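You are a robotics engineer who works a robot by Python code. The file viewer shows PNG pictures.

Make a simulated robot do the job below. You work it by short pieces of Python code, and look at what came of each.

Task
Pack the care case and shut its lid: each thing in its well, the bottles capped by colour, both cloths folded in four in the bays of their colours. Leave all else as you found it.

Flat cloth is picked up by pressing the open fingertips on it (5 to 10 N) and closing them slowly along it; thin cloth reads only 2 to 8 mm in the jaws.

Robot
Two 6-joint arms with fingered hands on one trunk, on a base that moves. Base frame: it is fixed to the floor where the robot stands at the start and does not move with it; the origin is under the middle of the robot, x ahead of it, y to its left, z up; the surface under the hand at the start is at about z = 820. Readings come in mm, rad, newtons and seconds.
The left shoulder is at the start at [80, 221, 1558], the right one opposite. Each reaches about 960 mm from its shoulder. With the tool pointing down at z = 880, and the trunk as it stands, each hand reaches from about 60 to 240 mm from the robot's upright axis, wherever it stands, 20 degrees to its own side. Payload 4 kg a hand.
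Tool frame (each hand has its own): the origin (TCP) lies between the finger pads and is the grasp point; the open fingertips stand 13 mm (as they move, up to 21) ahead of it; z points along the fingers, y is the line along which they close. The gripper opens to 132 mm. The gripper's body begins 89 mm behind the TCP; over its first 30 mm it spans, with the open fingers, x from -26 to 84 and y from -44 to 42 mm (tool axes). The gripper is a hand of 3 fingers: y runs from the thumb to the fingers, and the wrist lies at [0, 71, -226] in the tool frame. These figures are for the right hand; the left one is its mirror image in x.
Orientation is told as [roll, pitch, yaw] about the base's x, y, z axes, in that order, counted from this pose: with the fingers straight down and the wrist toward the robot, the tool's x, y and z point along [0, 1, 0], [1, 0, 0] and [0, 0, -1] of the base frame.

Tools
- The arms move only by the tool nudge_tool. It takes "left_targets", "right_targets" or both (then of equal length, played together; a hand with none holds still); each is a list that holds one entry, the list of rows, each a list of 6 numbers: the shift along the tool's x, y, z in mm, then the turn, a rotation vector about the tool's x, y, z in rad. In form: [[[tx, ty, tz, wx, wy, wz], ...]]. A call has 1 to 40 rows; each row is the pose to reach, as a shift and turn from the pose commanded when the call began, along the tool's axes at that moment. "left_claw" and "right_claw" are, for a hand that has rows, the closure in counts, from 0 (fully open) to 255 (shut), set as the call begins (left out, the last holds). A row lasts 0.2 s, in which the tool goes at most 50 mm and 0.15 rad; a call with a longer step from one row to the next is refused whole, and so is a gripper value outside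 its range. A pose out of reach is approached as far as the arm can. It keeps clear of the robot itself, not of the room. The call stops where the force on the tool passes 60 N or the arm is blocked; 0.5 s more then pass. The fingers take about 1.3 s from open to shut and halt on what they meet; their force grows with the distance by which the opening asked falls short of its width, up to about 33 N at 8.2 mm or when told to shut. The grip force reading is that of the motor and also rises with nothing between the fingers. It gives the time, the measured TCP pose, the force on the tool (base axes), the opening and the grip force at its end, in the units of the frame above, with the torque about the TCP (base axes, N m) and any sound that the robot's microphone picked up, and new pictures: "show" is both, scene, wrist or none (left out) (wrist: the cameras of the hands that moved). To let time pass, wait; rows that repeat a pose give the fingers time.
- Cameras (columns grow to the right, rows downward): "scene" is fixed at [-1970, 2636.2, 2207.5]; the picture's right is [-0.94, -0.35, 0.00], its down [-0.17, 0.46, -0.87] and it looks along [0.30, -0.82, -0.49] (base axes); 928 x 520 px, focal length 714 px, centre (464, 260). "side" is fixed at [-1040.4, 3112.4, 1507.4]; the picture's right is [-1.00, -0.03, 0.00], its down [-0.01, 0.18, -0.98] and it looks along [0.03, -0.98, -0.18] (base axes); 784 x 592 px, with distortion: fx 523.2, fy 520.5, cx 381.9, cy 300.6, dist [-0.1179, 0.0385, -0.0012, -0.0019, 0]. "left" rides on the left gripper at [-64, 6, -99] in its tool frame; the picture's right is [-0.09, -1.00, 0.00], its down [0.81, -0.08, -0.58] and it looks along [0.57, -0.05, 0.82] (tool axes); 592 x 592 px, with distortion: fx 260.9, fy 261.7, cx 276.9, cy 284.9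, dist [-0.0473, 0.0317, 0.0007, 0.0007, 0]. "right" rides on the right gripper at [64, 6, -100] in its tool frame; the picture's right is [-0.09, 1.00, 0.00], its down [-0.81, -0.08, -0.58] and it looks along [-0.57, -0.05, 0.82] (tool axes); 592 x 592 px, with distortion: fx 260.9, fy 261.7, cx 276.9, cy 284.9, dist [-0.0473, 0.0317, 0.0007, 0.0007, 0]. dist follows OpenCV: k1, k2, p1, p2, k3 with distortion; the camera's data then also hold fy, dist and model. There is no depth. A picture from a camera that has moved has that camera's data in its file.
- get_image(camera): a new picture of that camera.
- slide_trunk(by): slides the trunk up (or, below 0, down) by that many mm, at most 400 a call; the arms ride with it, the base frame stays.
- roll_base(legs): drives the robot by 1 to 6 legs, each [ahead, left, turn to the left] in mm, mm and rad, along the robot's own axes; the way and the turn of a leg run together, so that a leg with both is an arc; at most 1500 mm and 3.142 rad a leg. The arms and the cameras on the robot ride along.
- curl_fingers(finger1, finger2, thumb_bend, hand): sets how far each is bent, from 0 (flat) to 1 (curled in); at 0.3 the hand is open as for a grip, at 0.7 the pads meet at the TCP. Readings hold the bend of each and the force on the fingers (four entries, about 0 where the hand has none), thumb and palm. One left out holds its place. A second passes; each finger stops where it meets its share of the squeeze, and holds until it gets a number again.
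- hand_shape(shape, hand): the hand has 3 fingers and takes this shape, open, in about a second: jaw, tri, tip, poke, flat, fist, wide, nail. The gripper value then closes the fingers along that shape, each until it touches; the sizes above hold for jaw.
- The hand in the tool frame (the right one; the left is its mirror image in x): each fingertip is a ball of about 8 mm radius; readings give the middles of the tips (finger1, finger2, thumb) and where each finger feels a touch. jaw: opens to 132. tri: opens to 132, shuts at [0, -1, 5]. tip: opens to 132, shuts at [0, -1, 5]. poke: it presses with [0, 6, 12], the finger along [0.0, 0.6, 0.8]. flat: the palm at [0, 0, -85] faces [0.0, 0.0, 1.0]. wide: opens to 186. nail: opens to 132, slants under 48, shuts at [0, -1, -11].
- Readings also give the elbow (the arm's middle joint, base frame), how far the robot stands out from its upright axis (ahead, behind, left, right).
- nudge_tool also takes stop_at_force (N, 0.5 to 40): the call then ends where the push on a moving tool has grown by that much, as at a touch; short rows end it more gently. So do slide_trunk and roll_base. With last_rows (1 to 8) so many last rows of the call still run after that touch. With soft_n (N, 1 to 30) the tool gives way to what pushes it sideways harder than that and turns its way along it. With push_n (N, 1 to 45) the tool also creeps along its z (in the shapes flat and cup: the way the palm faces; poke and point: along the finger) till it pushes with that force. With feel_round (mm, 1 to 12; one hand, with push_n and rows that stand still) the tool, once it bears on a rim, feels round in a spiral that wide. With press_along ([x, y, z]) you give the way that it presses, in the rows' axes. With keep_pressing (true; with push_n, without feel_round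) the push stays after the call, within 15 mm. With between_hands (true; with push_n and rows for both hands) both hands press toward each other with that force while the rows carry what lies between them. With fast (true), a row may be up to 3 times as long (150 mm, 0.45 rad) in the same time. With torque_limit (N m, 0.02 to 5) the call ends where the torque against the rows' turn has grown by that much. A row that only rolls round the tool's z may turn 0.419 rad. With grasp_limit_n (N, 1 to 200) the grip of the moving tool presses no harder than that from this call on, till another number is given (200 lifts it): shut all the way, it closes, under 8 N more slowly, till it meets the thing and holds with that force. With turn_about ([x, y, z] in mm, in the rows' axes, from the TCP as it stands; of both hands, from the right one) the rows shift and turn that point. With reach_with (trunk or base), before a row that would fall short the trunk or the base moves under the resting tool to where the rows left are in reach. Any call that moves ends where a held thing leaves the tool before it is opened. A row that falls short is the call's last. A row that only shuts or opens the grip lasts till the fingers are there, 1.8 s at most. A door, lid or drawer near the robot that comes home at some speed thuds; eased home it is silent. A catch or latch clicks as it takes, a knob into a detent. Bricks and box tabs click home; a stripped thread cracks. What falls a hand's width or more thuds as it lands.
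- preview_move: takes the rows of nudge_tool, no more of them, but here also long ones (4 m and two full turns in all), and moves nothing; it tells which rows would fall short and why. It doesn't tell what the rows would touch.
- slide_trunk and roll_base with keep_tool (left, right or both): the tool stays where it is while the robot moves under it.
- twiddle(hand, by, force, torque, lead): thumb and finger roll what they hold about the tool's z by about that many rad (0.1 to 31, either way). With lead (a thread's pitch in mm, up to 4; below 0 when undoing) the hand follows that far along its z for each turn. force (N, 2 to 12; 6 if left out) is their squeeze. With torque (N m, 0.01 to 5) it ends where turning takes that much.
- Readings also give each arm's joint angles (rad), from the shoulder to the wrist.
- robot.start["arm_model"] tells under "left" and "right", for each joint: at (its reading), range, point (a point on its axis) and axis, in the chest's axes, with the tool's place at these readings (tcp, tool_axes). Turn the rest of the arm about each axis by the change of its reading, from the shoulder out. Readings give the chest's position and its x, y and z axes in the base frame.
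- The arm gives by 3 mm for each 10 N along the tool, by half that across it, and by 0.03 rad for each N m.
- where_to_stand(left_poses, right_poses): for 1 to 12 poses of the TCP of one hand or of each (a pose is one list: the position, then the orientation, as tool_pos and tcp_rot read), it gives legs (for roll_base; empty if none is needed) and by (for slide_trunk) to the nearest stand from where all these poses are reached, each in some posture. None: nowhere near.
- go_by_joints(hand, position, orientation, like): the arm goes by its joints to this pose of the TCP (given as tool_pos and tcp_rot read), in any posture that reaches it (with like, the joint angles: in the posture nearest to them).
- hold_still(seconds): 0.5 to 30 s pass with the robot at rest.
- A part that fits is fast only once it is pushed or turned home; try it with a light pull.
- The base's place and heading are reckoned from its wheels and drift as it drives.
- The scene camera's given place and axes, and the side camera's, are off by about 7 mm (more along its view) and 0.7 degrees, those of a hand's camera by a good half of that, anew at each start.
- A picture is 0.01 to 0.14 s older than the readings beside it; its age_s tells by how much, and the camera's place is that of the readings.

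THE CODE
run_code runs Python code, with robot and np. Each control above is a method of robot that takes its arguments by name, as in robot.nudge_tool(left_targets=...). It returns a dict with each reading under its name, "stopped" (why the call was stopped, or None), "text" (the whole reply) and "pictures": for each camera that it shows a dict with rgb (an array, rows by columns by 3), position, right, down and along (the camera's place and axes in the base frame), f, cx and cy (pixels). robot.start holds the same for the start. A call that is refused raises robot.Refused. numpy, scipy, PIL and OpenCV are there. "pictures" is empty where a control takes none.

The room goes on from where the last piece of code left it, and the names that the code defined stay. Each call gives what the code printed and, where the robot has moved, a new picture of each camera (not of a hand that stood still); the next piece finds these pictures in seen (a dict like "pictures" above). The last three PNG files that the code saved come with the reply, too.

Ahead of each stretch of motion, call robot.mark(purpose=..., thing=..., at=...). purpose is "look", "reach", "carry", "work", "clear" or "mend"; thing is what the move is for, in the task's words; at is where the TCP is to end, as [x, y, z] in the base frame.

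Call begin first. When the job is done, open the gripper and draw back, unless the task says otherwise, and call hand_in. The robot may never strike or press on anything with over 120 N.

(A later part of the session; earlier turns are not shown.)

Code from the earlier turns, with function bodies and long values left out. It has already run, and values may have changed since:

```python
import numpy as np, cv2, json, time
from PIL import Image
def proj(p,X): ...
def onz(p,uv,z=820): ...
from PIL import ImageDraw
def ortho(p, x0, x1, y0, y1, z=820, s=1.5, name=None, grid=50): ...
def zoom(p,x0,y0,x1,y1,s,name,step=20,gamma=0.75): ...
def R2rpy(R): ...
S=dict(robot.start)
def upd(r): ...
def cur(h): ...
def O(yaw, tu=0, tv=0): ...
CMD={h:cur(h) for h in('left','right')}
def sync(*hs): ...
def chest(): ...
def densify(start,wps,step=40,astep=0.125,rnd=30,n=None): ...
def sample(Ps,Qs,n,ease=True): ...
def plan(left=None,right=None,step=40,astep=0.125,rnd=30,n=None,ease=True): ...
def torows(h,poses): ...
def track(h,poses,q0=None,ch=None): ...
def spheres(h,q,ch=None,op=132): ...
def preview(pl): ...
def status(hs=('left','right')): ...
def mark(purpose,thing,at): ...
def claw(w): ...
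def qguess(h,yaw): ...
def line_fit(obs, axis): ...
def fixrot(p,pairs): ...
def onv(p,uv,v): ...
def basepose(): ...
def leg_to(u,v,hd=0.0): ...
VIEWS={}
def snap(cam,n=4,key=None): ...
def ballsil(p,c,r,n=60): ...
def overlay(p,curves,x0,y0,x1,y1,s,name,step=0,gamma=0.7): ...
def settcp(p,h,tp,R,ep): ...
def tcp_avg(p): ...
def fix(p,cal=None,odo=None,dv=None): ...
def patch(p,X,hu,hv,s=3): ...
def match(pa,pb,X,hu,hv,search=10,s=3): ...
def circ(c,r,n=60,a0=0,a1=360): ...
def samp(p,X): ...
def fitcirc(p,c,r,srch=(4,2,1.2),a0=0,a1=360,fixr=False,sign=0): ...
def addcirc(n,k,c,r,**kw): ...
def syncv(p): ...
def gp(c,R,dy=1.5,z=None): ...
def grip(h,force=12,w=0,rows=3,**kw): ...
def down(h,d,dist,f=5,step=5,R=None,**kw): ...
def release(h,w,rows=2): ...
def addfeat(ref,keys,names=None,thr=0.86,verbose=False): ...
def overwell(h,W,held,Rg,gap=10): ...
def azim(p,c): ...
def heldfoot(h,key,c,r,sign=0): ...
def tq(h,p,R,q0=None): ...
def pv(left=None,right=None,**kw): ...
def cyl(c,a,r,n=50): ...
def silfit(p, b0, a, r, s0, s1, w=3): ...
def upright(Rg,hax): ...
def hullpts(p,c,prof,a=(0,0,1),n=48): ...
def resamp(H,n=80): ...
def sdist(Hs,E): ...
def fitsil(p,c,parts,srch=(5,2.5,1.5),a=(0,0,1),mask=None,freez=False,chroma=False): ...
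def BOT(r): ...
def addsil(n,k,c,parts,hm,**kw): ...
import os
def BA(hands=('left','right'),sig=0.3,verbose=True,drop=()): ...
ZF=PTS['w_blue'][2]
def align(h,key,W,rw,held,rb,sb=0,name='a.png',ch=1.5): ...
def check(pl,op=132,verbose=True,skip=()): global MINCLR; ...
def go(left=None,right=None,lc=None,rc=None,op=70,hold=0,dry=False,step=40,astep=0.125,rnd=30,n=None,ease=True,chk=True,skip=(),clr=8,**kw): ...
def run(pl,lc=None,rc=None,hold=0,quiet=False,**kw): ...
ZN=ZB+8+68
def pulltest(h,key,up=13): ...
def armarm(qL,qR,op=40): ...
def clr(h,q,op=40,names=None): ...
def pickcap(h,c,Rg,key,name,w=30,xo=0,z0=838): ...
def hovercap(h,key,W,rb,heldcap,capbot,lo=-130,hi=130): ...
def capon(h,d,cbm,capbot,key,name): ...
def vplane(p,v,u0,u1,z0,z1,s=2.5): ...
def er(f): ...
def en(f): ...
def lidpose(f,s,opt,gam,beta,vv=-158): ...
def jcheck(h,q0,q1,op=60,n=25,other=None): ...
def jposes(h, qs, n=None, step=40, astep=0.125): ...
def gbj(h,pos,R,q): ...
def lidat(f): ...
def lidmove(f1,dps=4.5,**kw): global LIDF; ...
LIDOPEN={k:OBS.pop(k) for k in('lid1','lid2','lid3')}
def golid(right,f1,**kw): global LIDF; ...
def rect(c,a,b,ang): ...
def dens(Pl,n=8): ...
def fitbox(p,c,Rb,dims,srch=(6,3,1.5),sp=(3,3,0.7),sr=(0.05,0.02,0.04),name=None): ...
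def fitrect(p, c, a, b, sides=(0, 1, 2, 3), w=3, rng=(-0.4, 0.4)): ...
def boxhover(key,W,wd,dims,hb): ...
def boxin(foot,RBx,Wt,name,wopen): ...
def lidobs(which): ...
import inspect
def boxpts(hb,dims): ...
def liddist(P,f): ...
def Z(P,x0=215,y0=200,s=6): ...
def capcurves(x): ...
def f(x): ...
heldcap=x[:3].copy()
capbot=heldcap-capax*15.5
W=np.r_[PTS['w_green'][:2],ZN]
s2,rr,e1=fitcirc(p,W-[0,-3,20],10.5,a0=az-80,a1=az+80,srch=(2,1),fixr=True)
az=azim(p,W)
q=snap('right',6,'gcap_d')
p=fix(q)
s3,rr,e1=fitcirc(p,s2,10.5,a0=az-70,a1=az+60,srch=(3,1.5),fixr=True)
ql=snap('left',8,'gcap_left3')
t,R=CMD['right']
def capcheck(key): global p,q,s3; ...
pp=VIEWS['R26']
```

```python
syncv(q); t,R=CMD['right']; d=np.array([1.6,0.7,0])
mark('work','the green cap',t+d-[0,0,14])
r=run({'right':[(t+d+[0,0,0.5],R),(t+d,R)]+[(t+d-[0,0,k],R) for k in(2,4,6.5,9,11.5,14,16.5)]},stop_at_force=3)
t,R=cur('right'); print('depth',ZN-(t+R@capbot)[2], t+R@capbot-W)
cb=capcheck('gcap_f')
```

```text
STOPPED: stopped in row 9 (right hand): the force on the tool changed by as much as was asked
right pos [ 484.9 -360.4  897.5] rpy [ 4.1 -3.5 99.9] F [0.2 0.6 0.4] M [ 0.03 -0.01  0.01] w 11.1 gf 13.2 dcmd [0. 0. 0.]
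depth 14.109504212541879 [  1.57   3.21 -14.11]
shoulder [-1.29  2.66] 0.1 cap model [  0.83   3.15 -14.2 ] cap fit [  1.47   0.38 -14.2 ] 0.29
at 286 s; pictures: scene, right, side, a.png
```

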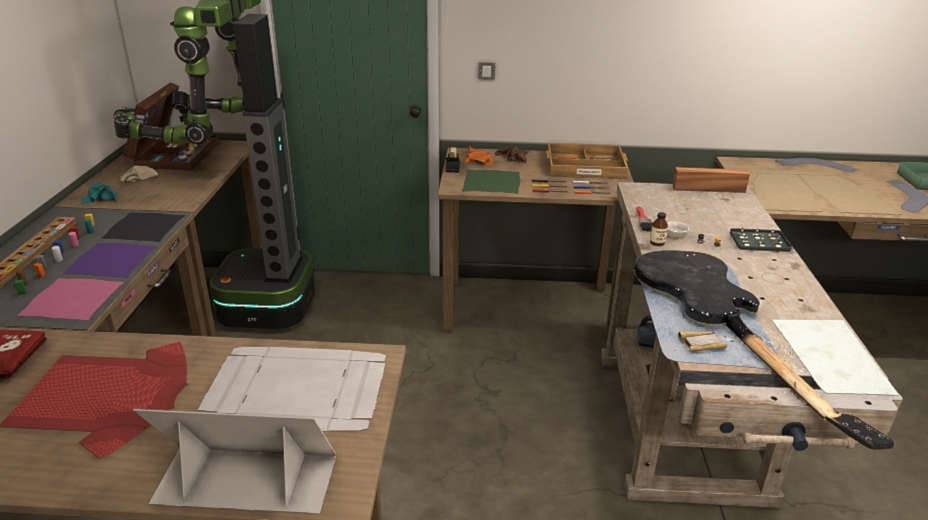

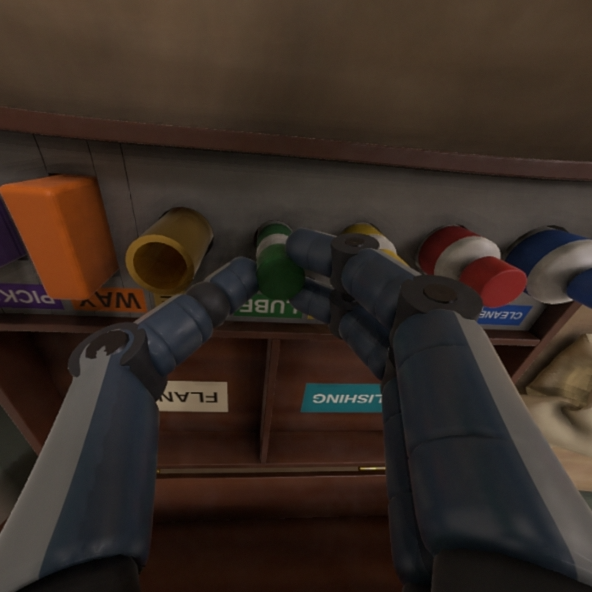

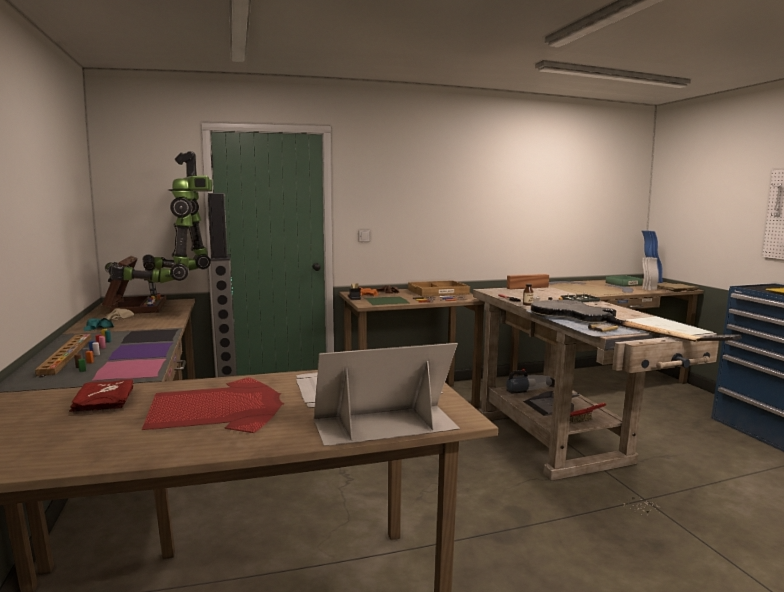

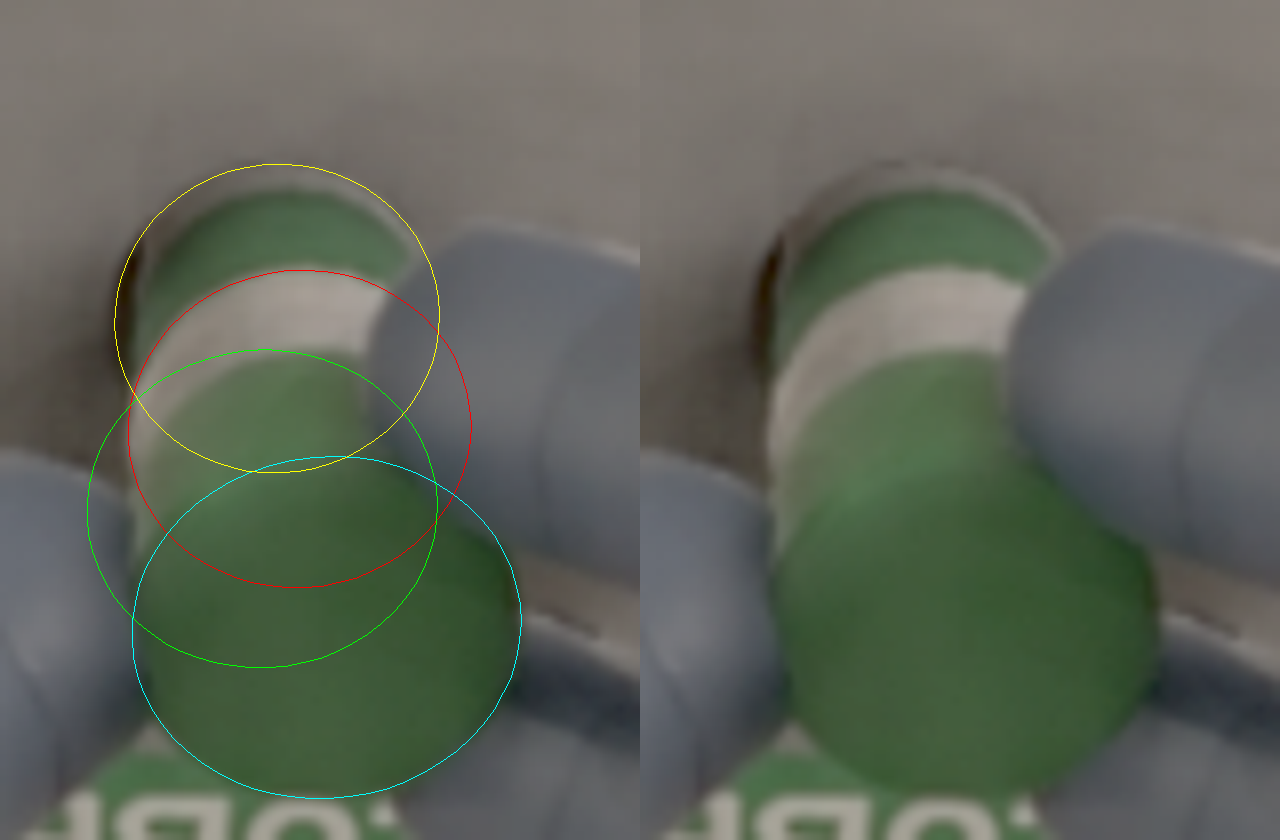

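```python
h='right'; syncv(q); t,R=CMD[h]
mark('work','the green cap',t-[0,0,4])
r=run({h:[(t,R)]*7},push_n=20,press_along=[float(x) for x in R.T@np.array([0,0,-1.])],grasp_limit_n=22); sync(h)
snap(h,3,'gcap_on_a'); pulltest(h,'gcap_on_b',19)
ims=[np.array(zoom(VIEWS[k],215,180,335,315,4,'t.png',step=10,gamma=0.6)) for k in('gcap_on_a','gcap_on_b')]; Image.fromarray(np.hstack(ims)).save('a.png'); os.remove('t.png')
```

```text
> heard: snap
right pos [ 484.4 -358.9  892.6] rpy [ 3.8 -3.7 99.9] F [-0.1 -0.6 20.1] M [0.03 0.04 0.01] w 14.3 gf 21.3 dcmd [ 0.3  1.6 -4.8]
right pos [ 483.1 -358.5  905.1] rpy [ 4.1 -3.6 99.8] F [ 0.8  0.3 -0.1] M [-0.01  0.    0.01] w 13.0 gf 15.9 dcmd [-1.2  0.4 -6.5]
at 289 s; pictures: scene, right, side, a.png
```

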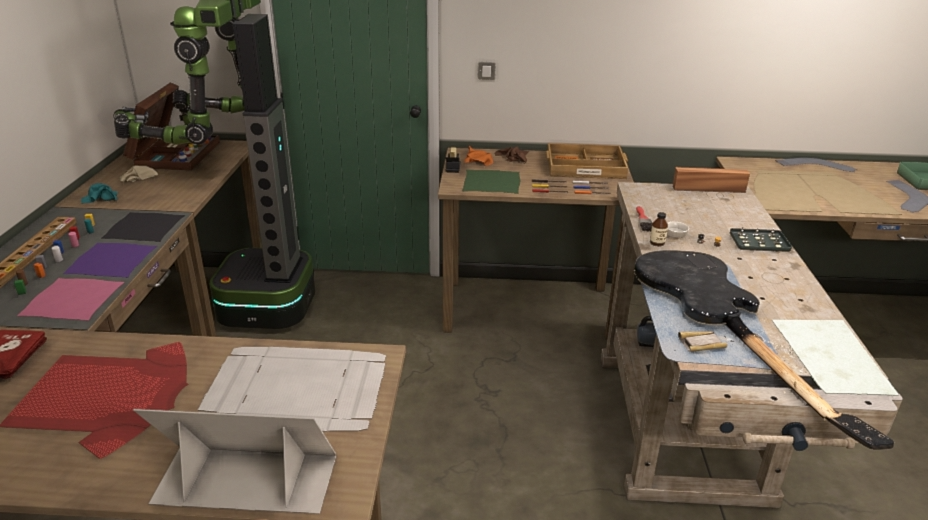

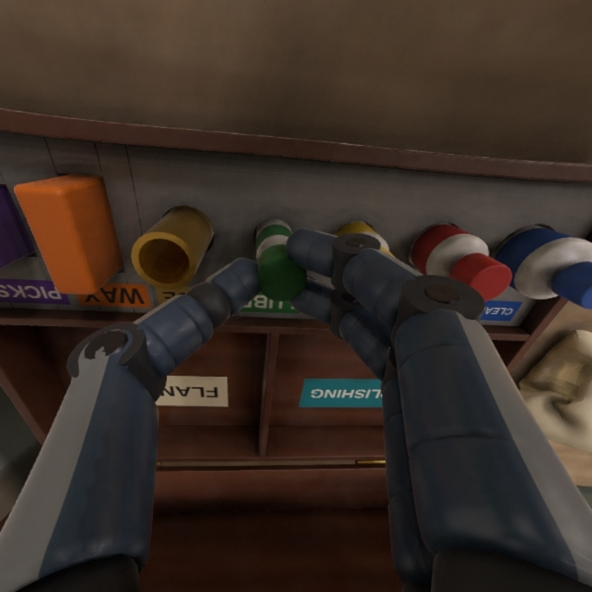

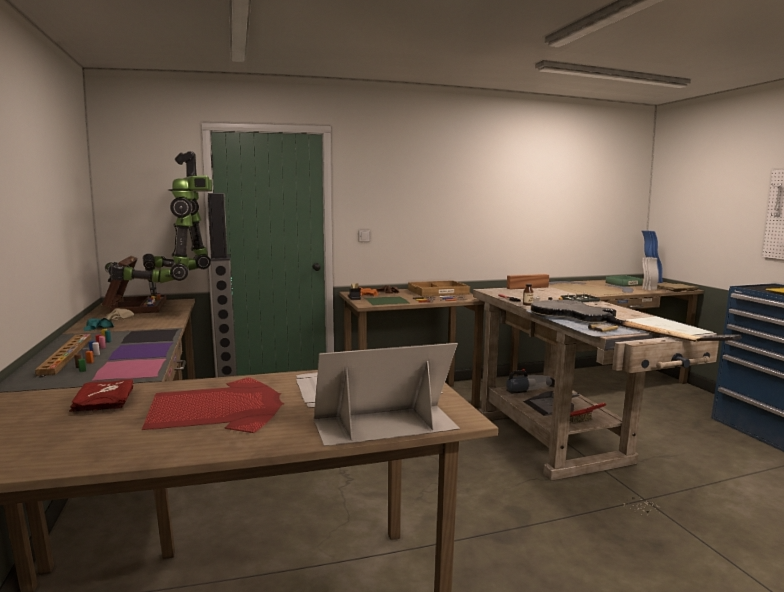

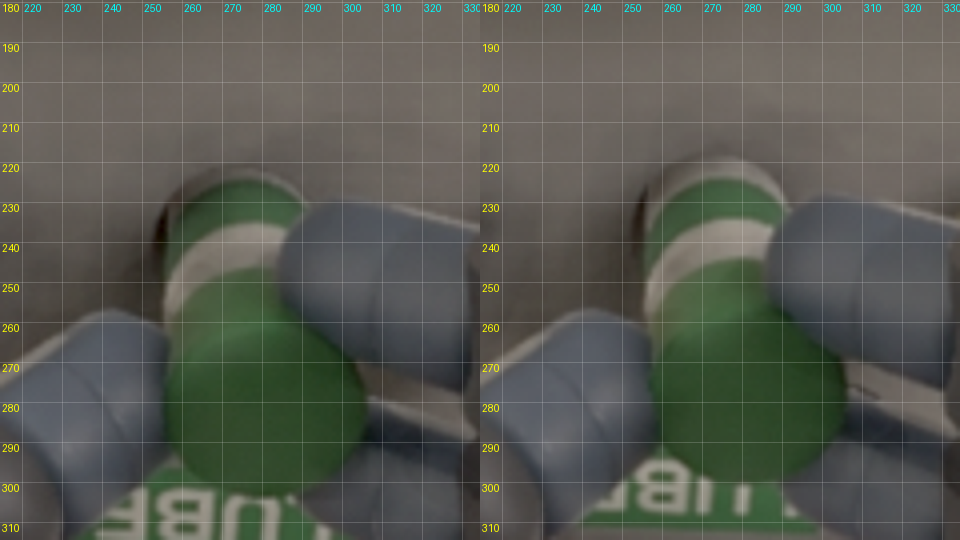

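```python
mark('carry','the lube bottle',CMD['right'][0]-[0,0,8])
down('right',[0,-0.7,0],11,f=3,step=2.5)
t,R=CMD['right']; mark('clear','the green cap',t+[-40,0,70]); release('right',30)
r=go(right=[(t+[-3,0,35],R),(t+[-50,-5,75],O(104,7))],op=30,rnd=20,clr=2)
snap('right',4,'row_done')
mark('work','the lid',lidat(97)[0]); lidmove(96.5,dps=5)
lidobs(LIDOPEN)
print(S['left_joint angles'],S['right_joint angles'])
```

```text
STOPPED: stopped in row 5 (right hand): the force on the tool changed by as much as was asked
right pos [ 484.2 -360.4  895.4] rpy [  4.2  -3.6 100. ] F [ 0.3 -0.1  0.9] M [-0.02 -0.03 -0.01] w 12.5 gf 21.4 dcmd [0. 0. 0.]
right 5 rows; ikerr 0.000 margin 0.10 dq 0.11 qend [-0.51 -0.51  2.37 -0.77 -1.87 -1.49] {'case': (35, 'fing', 0), 'lidM2': (43, 'wrist', 0)}
right pos [ 433.7 -365.7  969.6] rpy [ -6.8   1.6 103.7] F [-0.  -0.1 -0.4] M [ 0.01 -0.01  0.  ] w 29.6 gf 0.0 dcmd [-0.5 -0.3 -0.8]
left pos [ 775.4 -165.6 1111.9] rpy [ 86.8  -7.2 168.7] F [-0.5 -2.7 -2. ] M [0.06 0.   0.33] w 45.0 gf 10.2 dcmd [ 0.5 -3.1  2.3]
radial -2.0 normal -0.3 v -2.7 [5.1, 6.1, 0.0, 0.0, 9.9, 0.1]
[0.03, 0.391, 0.0, 1.255, -1.742, 1.121, 0.202] [-0.525, -0.527, 0.0, 2.375, -0.768, -1.874, -1.477]
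at 296 s; pictures: scene, right, left, side
```

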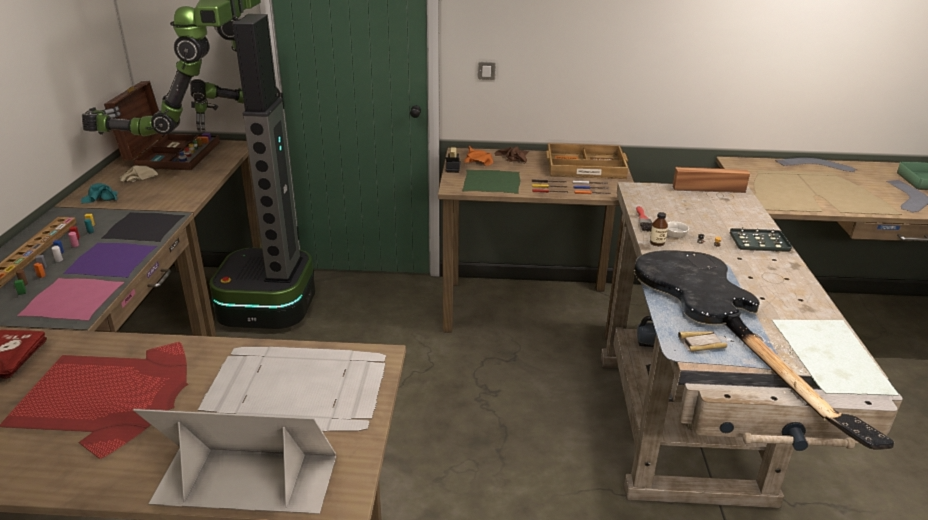

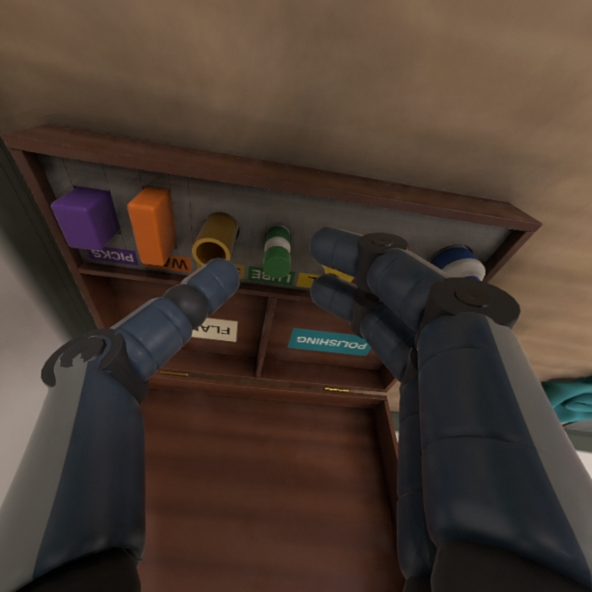

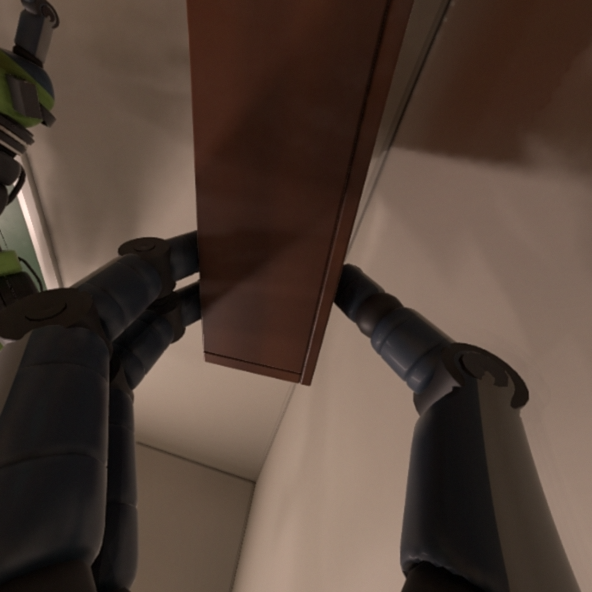

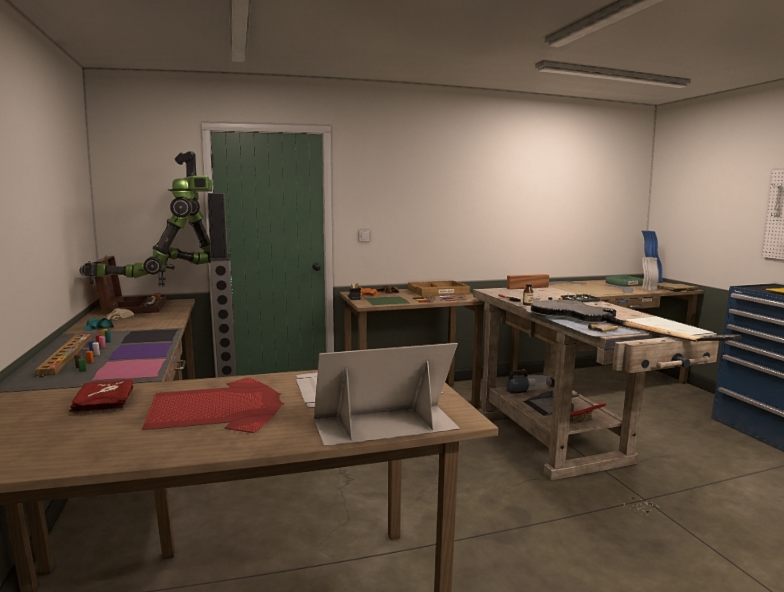

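```python
def gam(a,g=0.7): return np.clip(255*(a/255.)**g,0,255).astype(np.uint8)
ks=['L0','L1','L2','L3','L4','L5','L5a','L6','L10']
rows=[np.hstack([gam(VIEWS[k]['rgb']) for k in ks[i:i+3]]) for i in(0,3,6)]
Image.fromarray(np.vstack(rows)).save('a.png')
for k in ks: print(k,VIEWS[k]['tcp'][0].round(0),np.degrees(R2rpy(VIEWS[k]['tcp'][1])).round(0),VIEWS[k]['epoch'])
```

```text
L0 [639.  34. 942.] [ -0.  -0. -17.] 0
L1 [ 537.   54. 1016.] [  -0.    0. -132.] 0
L2 [ 608.   47. 1016.] [  -0.    0. -114.] 1
L3 [ 605.   49. 1016.] [  -0.    0. -114.] 1
L4 [ 479.   48. 1016.] [  -0.   -0. -114.] 2
L5 [646.  45. 937.] [  -0.    0. -115.] 3
L5a [ 645.   46. 1017.] [  -0.    0. -115.] 3
L6 [771.  87. 922.] [   0.   -0. -150.] 3
L10 [764. -90. 922.] [   0.    0. -165.] 3
at 296 s; pictures: a.png
```

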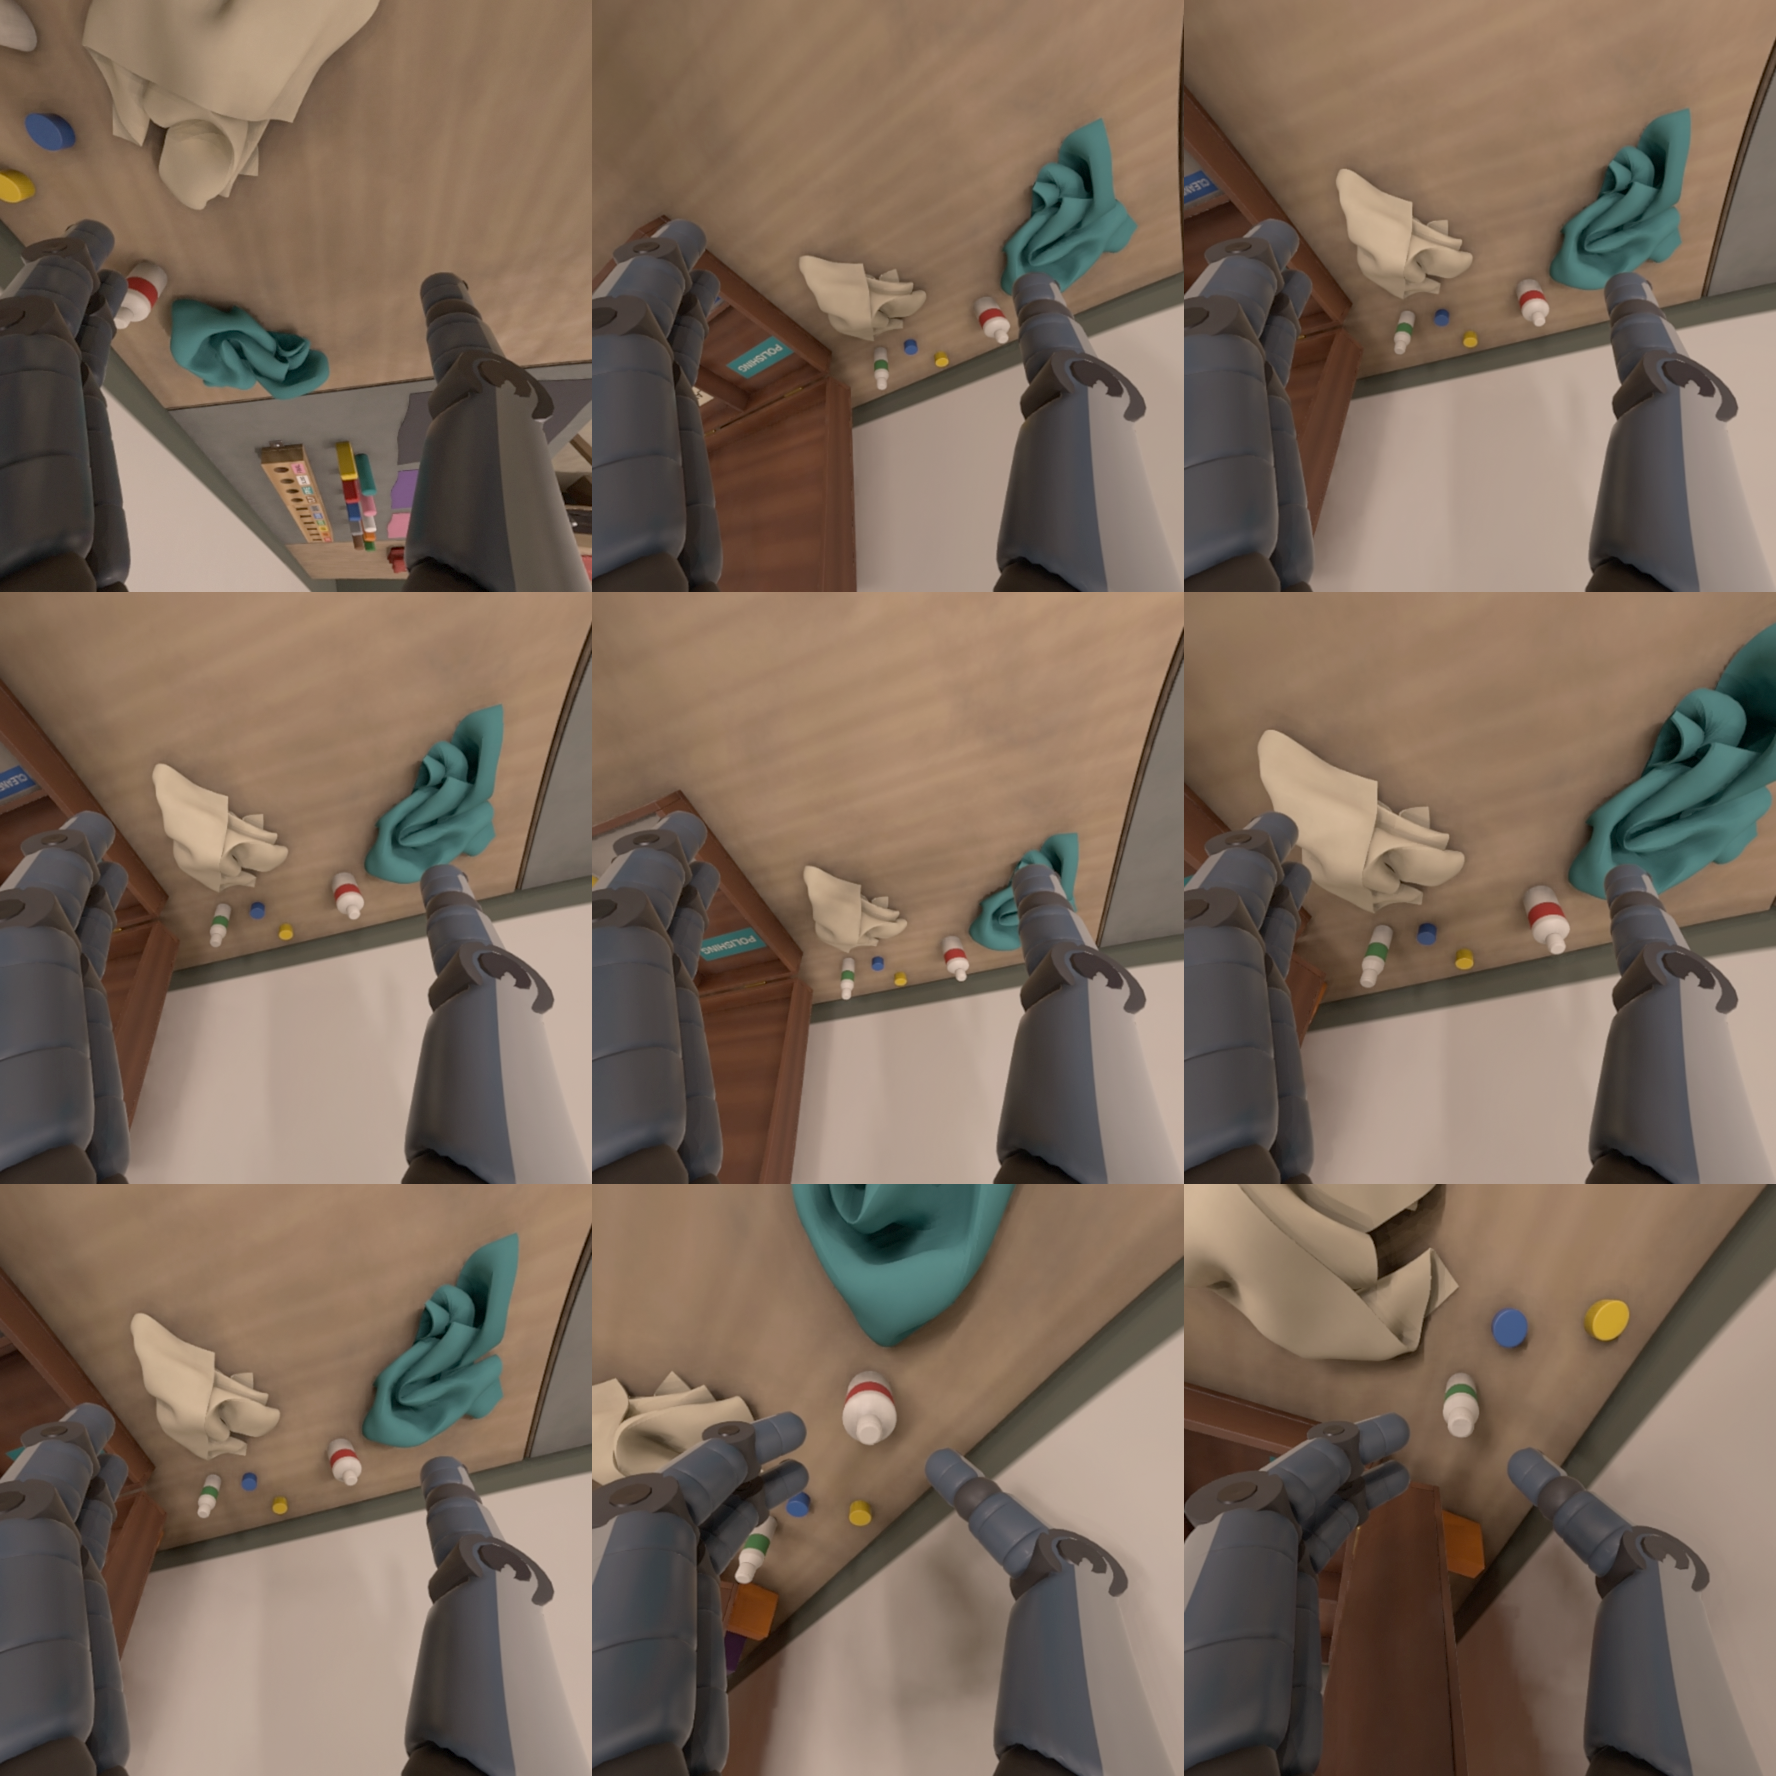

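```python
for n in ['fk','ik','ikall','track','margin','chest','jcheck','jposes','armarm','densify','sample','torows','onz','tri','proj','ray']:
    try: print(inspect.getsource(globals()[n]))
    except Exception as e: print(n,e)
print(robot.start['arm_model']['left']['range'],robot.start['arm_model']['right']['range'])
print({k:v for k,v in S.items() if not k.startswith(('left','right')) and k!='text'})
print(chest())
```

```text
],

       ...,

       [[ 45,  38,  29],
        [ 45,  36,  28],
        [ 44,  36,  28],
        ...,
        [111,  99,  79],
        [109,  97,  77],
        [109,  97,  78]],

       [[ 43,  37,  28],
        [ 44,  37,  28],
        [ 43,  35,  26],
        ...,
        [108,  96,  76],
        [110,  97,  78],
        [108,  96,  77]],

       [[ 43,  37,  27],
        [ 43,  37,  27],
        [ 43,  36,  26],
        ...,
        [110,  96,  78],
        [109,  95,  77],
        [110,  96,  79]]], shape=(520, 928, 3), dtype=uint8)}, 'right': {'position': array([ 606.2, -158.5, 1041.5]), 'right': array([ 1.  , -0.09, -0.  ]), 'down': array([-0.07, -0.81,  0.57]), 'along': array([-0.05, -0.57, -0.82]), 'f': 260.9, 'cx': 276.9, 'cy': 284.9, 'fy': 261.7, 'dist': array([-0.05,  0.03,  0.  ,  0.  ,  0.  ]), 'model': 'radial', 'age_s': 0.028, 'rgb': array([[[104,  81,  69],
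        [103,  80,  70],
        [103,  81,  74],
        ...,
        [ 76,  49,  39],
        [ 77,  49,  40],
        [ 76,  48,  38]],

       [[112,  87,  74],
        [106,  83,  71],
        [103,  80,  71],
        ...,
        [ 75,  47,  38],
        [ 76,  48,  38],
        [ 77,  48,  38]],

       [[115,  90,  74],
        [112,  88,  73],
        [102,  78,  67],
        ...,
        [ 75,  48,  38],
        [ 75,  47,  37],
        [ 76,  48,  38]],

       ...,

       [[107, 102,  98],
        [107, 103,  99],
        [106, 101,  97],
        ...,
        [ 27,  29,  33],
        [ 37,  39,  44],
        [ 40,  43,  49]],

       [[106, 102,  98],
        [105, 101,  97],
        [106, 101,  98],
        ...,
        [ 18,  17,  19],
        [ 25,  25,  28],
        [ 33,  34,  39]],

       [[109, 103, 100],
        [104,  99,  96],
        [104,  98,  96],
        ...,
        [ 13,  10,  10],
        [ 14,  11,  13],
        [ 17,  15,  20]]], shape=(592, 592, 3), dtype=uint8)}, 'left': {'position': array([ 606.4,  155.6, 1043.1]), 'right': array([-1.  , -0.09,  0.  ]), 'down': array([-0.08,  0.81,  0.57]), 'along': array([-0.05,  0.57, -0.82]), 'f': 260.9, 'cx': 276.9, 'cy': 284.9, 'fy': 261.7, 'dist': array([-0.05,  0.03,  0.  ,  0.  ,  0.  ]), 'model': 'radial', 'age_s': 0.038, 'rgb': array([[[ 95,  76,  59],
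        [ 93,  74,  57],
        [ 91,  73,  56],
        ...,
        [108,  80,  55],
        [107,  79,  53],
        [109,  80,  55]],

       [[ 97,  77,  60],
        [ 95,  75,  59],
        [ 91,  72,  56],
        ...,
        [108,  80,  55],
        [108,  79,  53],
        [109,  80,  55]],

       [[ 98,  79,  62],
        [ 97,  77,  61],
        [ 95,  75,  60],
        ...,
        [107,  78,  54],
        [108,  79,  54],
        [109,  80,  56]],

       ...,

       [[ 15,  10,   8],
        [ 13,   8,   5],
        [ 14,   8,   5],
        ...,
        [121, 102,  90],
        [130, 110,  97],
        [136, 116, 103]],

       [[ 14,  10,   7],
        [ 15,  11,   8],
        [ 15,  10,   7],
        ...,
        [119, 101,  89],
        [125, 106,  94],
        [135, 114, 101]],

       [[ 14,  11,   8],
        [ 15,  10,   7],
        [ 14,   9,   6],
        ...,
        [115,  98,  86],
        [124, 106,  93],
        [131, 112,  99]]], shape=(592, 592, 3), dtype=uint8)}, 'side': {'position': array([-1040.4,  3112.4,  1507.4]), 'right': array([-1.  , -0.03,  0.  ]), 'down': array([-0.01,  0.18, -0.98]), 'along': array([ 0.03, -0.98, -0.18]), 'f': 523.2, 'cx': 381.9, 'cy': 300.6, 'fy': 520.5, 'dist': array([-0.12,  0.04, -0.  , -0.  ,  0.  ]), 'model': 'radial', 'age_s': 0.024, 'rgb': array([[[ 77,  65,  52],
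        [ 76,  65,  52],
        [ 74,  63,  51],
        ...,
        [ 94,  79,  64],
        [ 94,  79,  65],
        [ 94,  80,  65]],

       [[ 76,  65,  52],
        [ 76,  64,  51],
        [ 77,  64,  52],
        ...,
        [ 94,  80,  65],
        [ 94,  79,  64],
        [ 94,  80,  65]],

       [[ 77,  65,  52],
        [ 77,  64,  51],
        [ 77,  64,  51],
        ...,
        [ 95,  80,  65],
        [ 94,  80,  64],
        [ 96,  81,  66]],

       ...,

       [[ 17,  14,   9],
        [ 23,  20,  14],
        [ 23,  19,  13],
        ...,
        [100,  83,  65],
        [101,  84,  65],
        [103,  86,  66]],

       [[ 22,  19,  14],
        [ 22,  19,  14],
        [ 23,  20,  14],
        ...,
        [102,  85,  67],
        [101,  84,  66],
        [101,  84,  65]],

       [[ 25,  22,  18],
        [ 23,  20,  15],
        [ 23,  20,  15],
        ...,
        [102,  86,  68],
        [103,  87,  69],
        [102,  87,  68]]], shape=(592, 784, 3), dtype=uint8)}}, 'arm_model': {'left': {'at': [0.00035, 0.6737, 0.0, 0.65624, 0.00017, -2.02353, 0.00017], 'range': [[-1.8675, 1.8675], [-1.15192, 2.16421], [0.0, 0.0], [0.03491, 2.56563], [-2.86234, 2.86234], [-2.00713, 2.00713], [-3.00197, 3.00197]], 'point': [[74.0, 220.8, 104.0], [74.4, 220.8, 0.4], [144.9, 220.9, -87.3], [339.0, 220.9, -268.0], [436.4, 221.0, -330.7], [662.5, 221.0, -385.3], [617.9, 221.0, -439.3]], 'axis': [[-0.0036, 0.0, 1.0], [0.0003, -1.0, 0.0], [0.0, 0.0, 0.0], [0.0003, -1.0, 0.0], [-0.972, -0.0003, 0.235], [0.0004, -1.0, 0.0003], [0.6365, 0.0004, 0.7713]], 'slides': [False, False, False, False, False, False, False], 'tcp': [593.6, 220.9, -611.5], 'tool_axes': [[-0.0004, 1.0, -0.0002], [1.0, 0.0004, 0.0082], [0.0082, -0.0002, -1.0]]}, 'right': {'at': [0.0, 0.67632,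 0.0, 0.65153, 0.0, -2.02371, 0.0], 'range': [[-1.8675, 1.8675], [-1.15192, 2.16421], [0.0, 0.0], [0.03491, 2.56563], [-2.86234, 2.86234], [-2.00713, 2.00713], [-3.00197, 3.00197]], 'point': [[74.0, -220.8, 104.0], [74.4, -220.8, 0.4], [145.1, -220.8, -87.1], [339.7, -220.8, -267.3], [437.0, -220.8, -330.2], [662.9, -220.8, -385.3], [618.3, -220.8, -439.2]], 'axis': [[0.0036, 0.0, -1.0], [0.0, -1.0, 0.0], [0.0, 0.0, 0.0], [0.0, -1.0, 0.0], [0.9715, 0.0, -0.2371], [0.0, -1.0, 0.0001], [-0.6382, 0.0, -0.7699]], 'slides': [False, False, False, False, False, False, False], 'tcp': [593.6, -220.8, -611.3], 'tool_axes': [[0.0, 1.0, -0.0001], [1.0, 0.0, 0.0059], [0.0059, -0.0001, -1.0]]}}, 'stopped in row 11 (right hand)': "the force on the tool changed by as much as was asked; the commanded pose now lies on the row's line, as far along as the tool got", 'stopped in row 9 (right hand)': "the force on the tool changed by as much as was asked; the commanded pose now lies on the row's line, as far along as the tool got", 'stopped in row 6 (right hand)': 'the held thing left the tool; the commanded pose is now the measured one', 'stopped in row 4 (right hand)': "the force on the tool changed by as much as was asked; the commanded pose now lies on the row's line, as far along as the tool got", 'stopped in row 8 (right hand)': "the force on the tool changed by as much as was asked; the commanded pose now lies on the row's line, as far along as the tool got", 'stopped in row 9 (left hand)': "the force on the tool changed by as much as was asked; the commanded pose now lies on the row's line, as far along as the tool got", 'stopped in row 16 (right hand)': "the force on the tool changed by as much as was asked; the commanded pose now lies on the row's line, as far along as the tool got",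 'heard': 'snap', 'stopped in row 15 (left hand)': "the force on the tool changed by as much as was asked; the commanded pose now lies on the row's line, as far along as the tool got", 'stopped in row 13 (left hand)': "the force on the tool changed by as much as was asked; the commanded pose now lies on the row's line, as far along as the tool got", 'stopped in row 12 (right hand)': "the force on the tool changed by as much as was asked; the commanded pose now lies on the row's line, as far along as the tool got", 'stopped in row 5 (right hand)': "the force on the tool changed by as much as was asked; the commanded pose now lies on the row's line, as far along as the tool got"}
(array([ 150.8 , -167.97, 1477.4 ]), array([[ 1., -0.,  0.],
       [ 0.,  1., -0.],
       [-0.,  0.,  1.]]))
at 296 s; pictures: none, as the robot has not moved
```

```python
sc=snap('scene',4); sd=snap('side',4)
_=zoom(sc,150,200,330,350,6,'a.png',step=10,gamma=0.6)
```

```text
at 296 s; pictures: a.png
```

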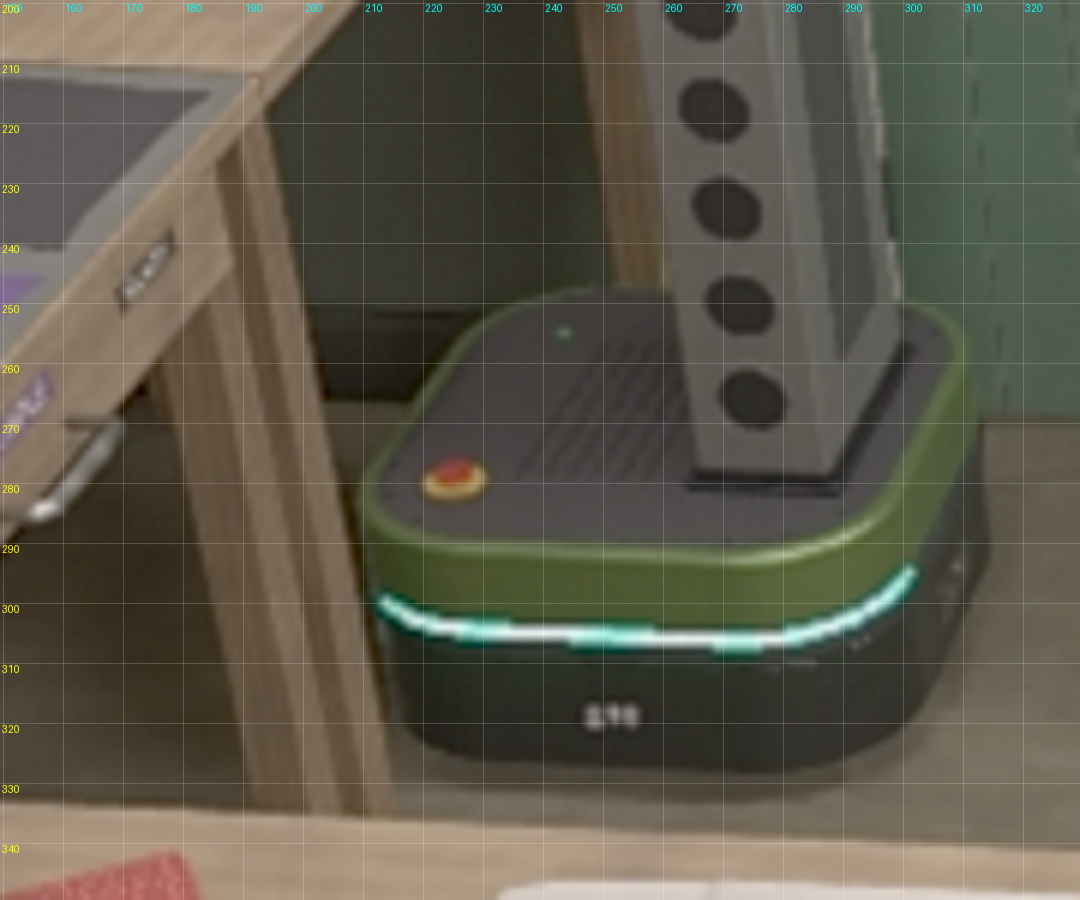

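```python
for k in('stands out','trunk travel','robot x, y, heading'):
    print([(kk,S[kk]) for kk in S if isinstance(kk,str) and kk.startswith(k)])
print('bench corner',onz(sc,(192.5,212.5),820))
print('base top', onz(sc,(209,281),270),onz(sc,(250,291),270),onz(sc,(310,258),270),onz(sc,(250,247.5),270))
print('base foot', onz(sc,(250,327),20))
for uv in((193,218),(215,335),(188,225),(210,335),(206,335)):
    print(uv,[onv(sc,uv,v).round(0) for v in(270,310)])
```

```text
[('stands out', [705.0, 290.0, 294.0, 372.0])]
[('trunk travel left (down, up)', [-731.0, 109.0])]
[('robot x, y, heading', [191.1, -116.9, 0.304])]
bench corner [255.04 300.87 820.  ]
base top [393.98 -10.16 270.  ] [149.67  75.13 270.  ] [ -73.71 -279.19  270.  ] [ 294.51 -380.74  270.  ]
base foot [198.71  39.12  20.  ]
(193, 218) [array([273., 270., 777.]), array([254., 310., 797.])]
(215, 335) [array([285., 270., 130.]), array([266., 310., 159.])]
(188, 225) [array([303., 270., 741.]), array([283., 310., 762.])]
(210, 335) [array([311., 270., 129.]), array([291., 310., 158.])]
(206, 335) [array([331., 270., 128.]), array([311., 310., 157.])]
at 296 s; pictures: none, as the robot has not moved
```

```python
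def sheet(keys,box,z=830,s=3,name='a.png',cols=3,g=0.8):
    ims=[]
    for k in keys:
        v=VIEWS[k]; p_=fix(v) if 'hand' in v else v
        ortho(p_,*box,z=z,s=s,name='t.png',grid=50); I=Image.open('t.png').convert('RGB'); ImageDraw.Draw(I).text((I.width-60,I.height-14),k,fill=(255,0,0)); ims.append(np.array(I))
    while len(ims)%cols: ims.append(ims[0]*0)
    Image.fromarray(np.vstack([np.hstack(ims[i:i+cols]) for i in range(0,len(ims),cols)])).save(name); os.remove('t.png')
sheet(['L0','L5','L5a','L10','L13','L17'],(540,790,-150,70),s=2.6)
```

```text
at 296 s; pictures: a.png
```

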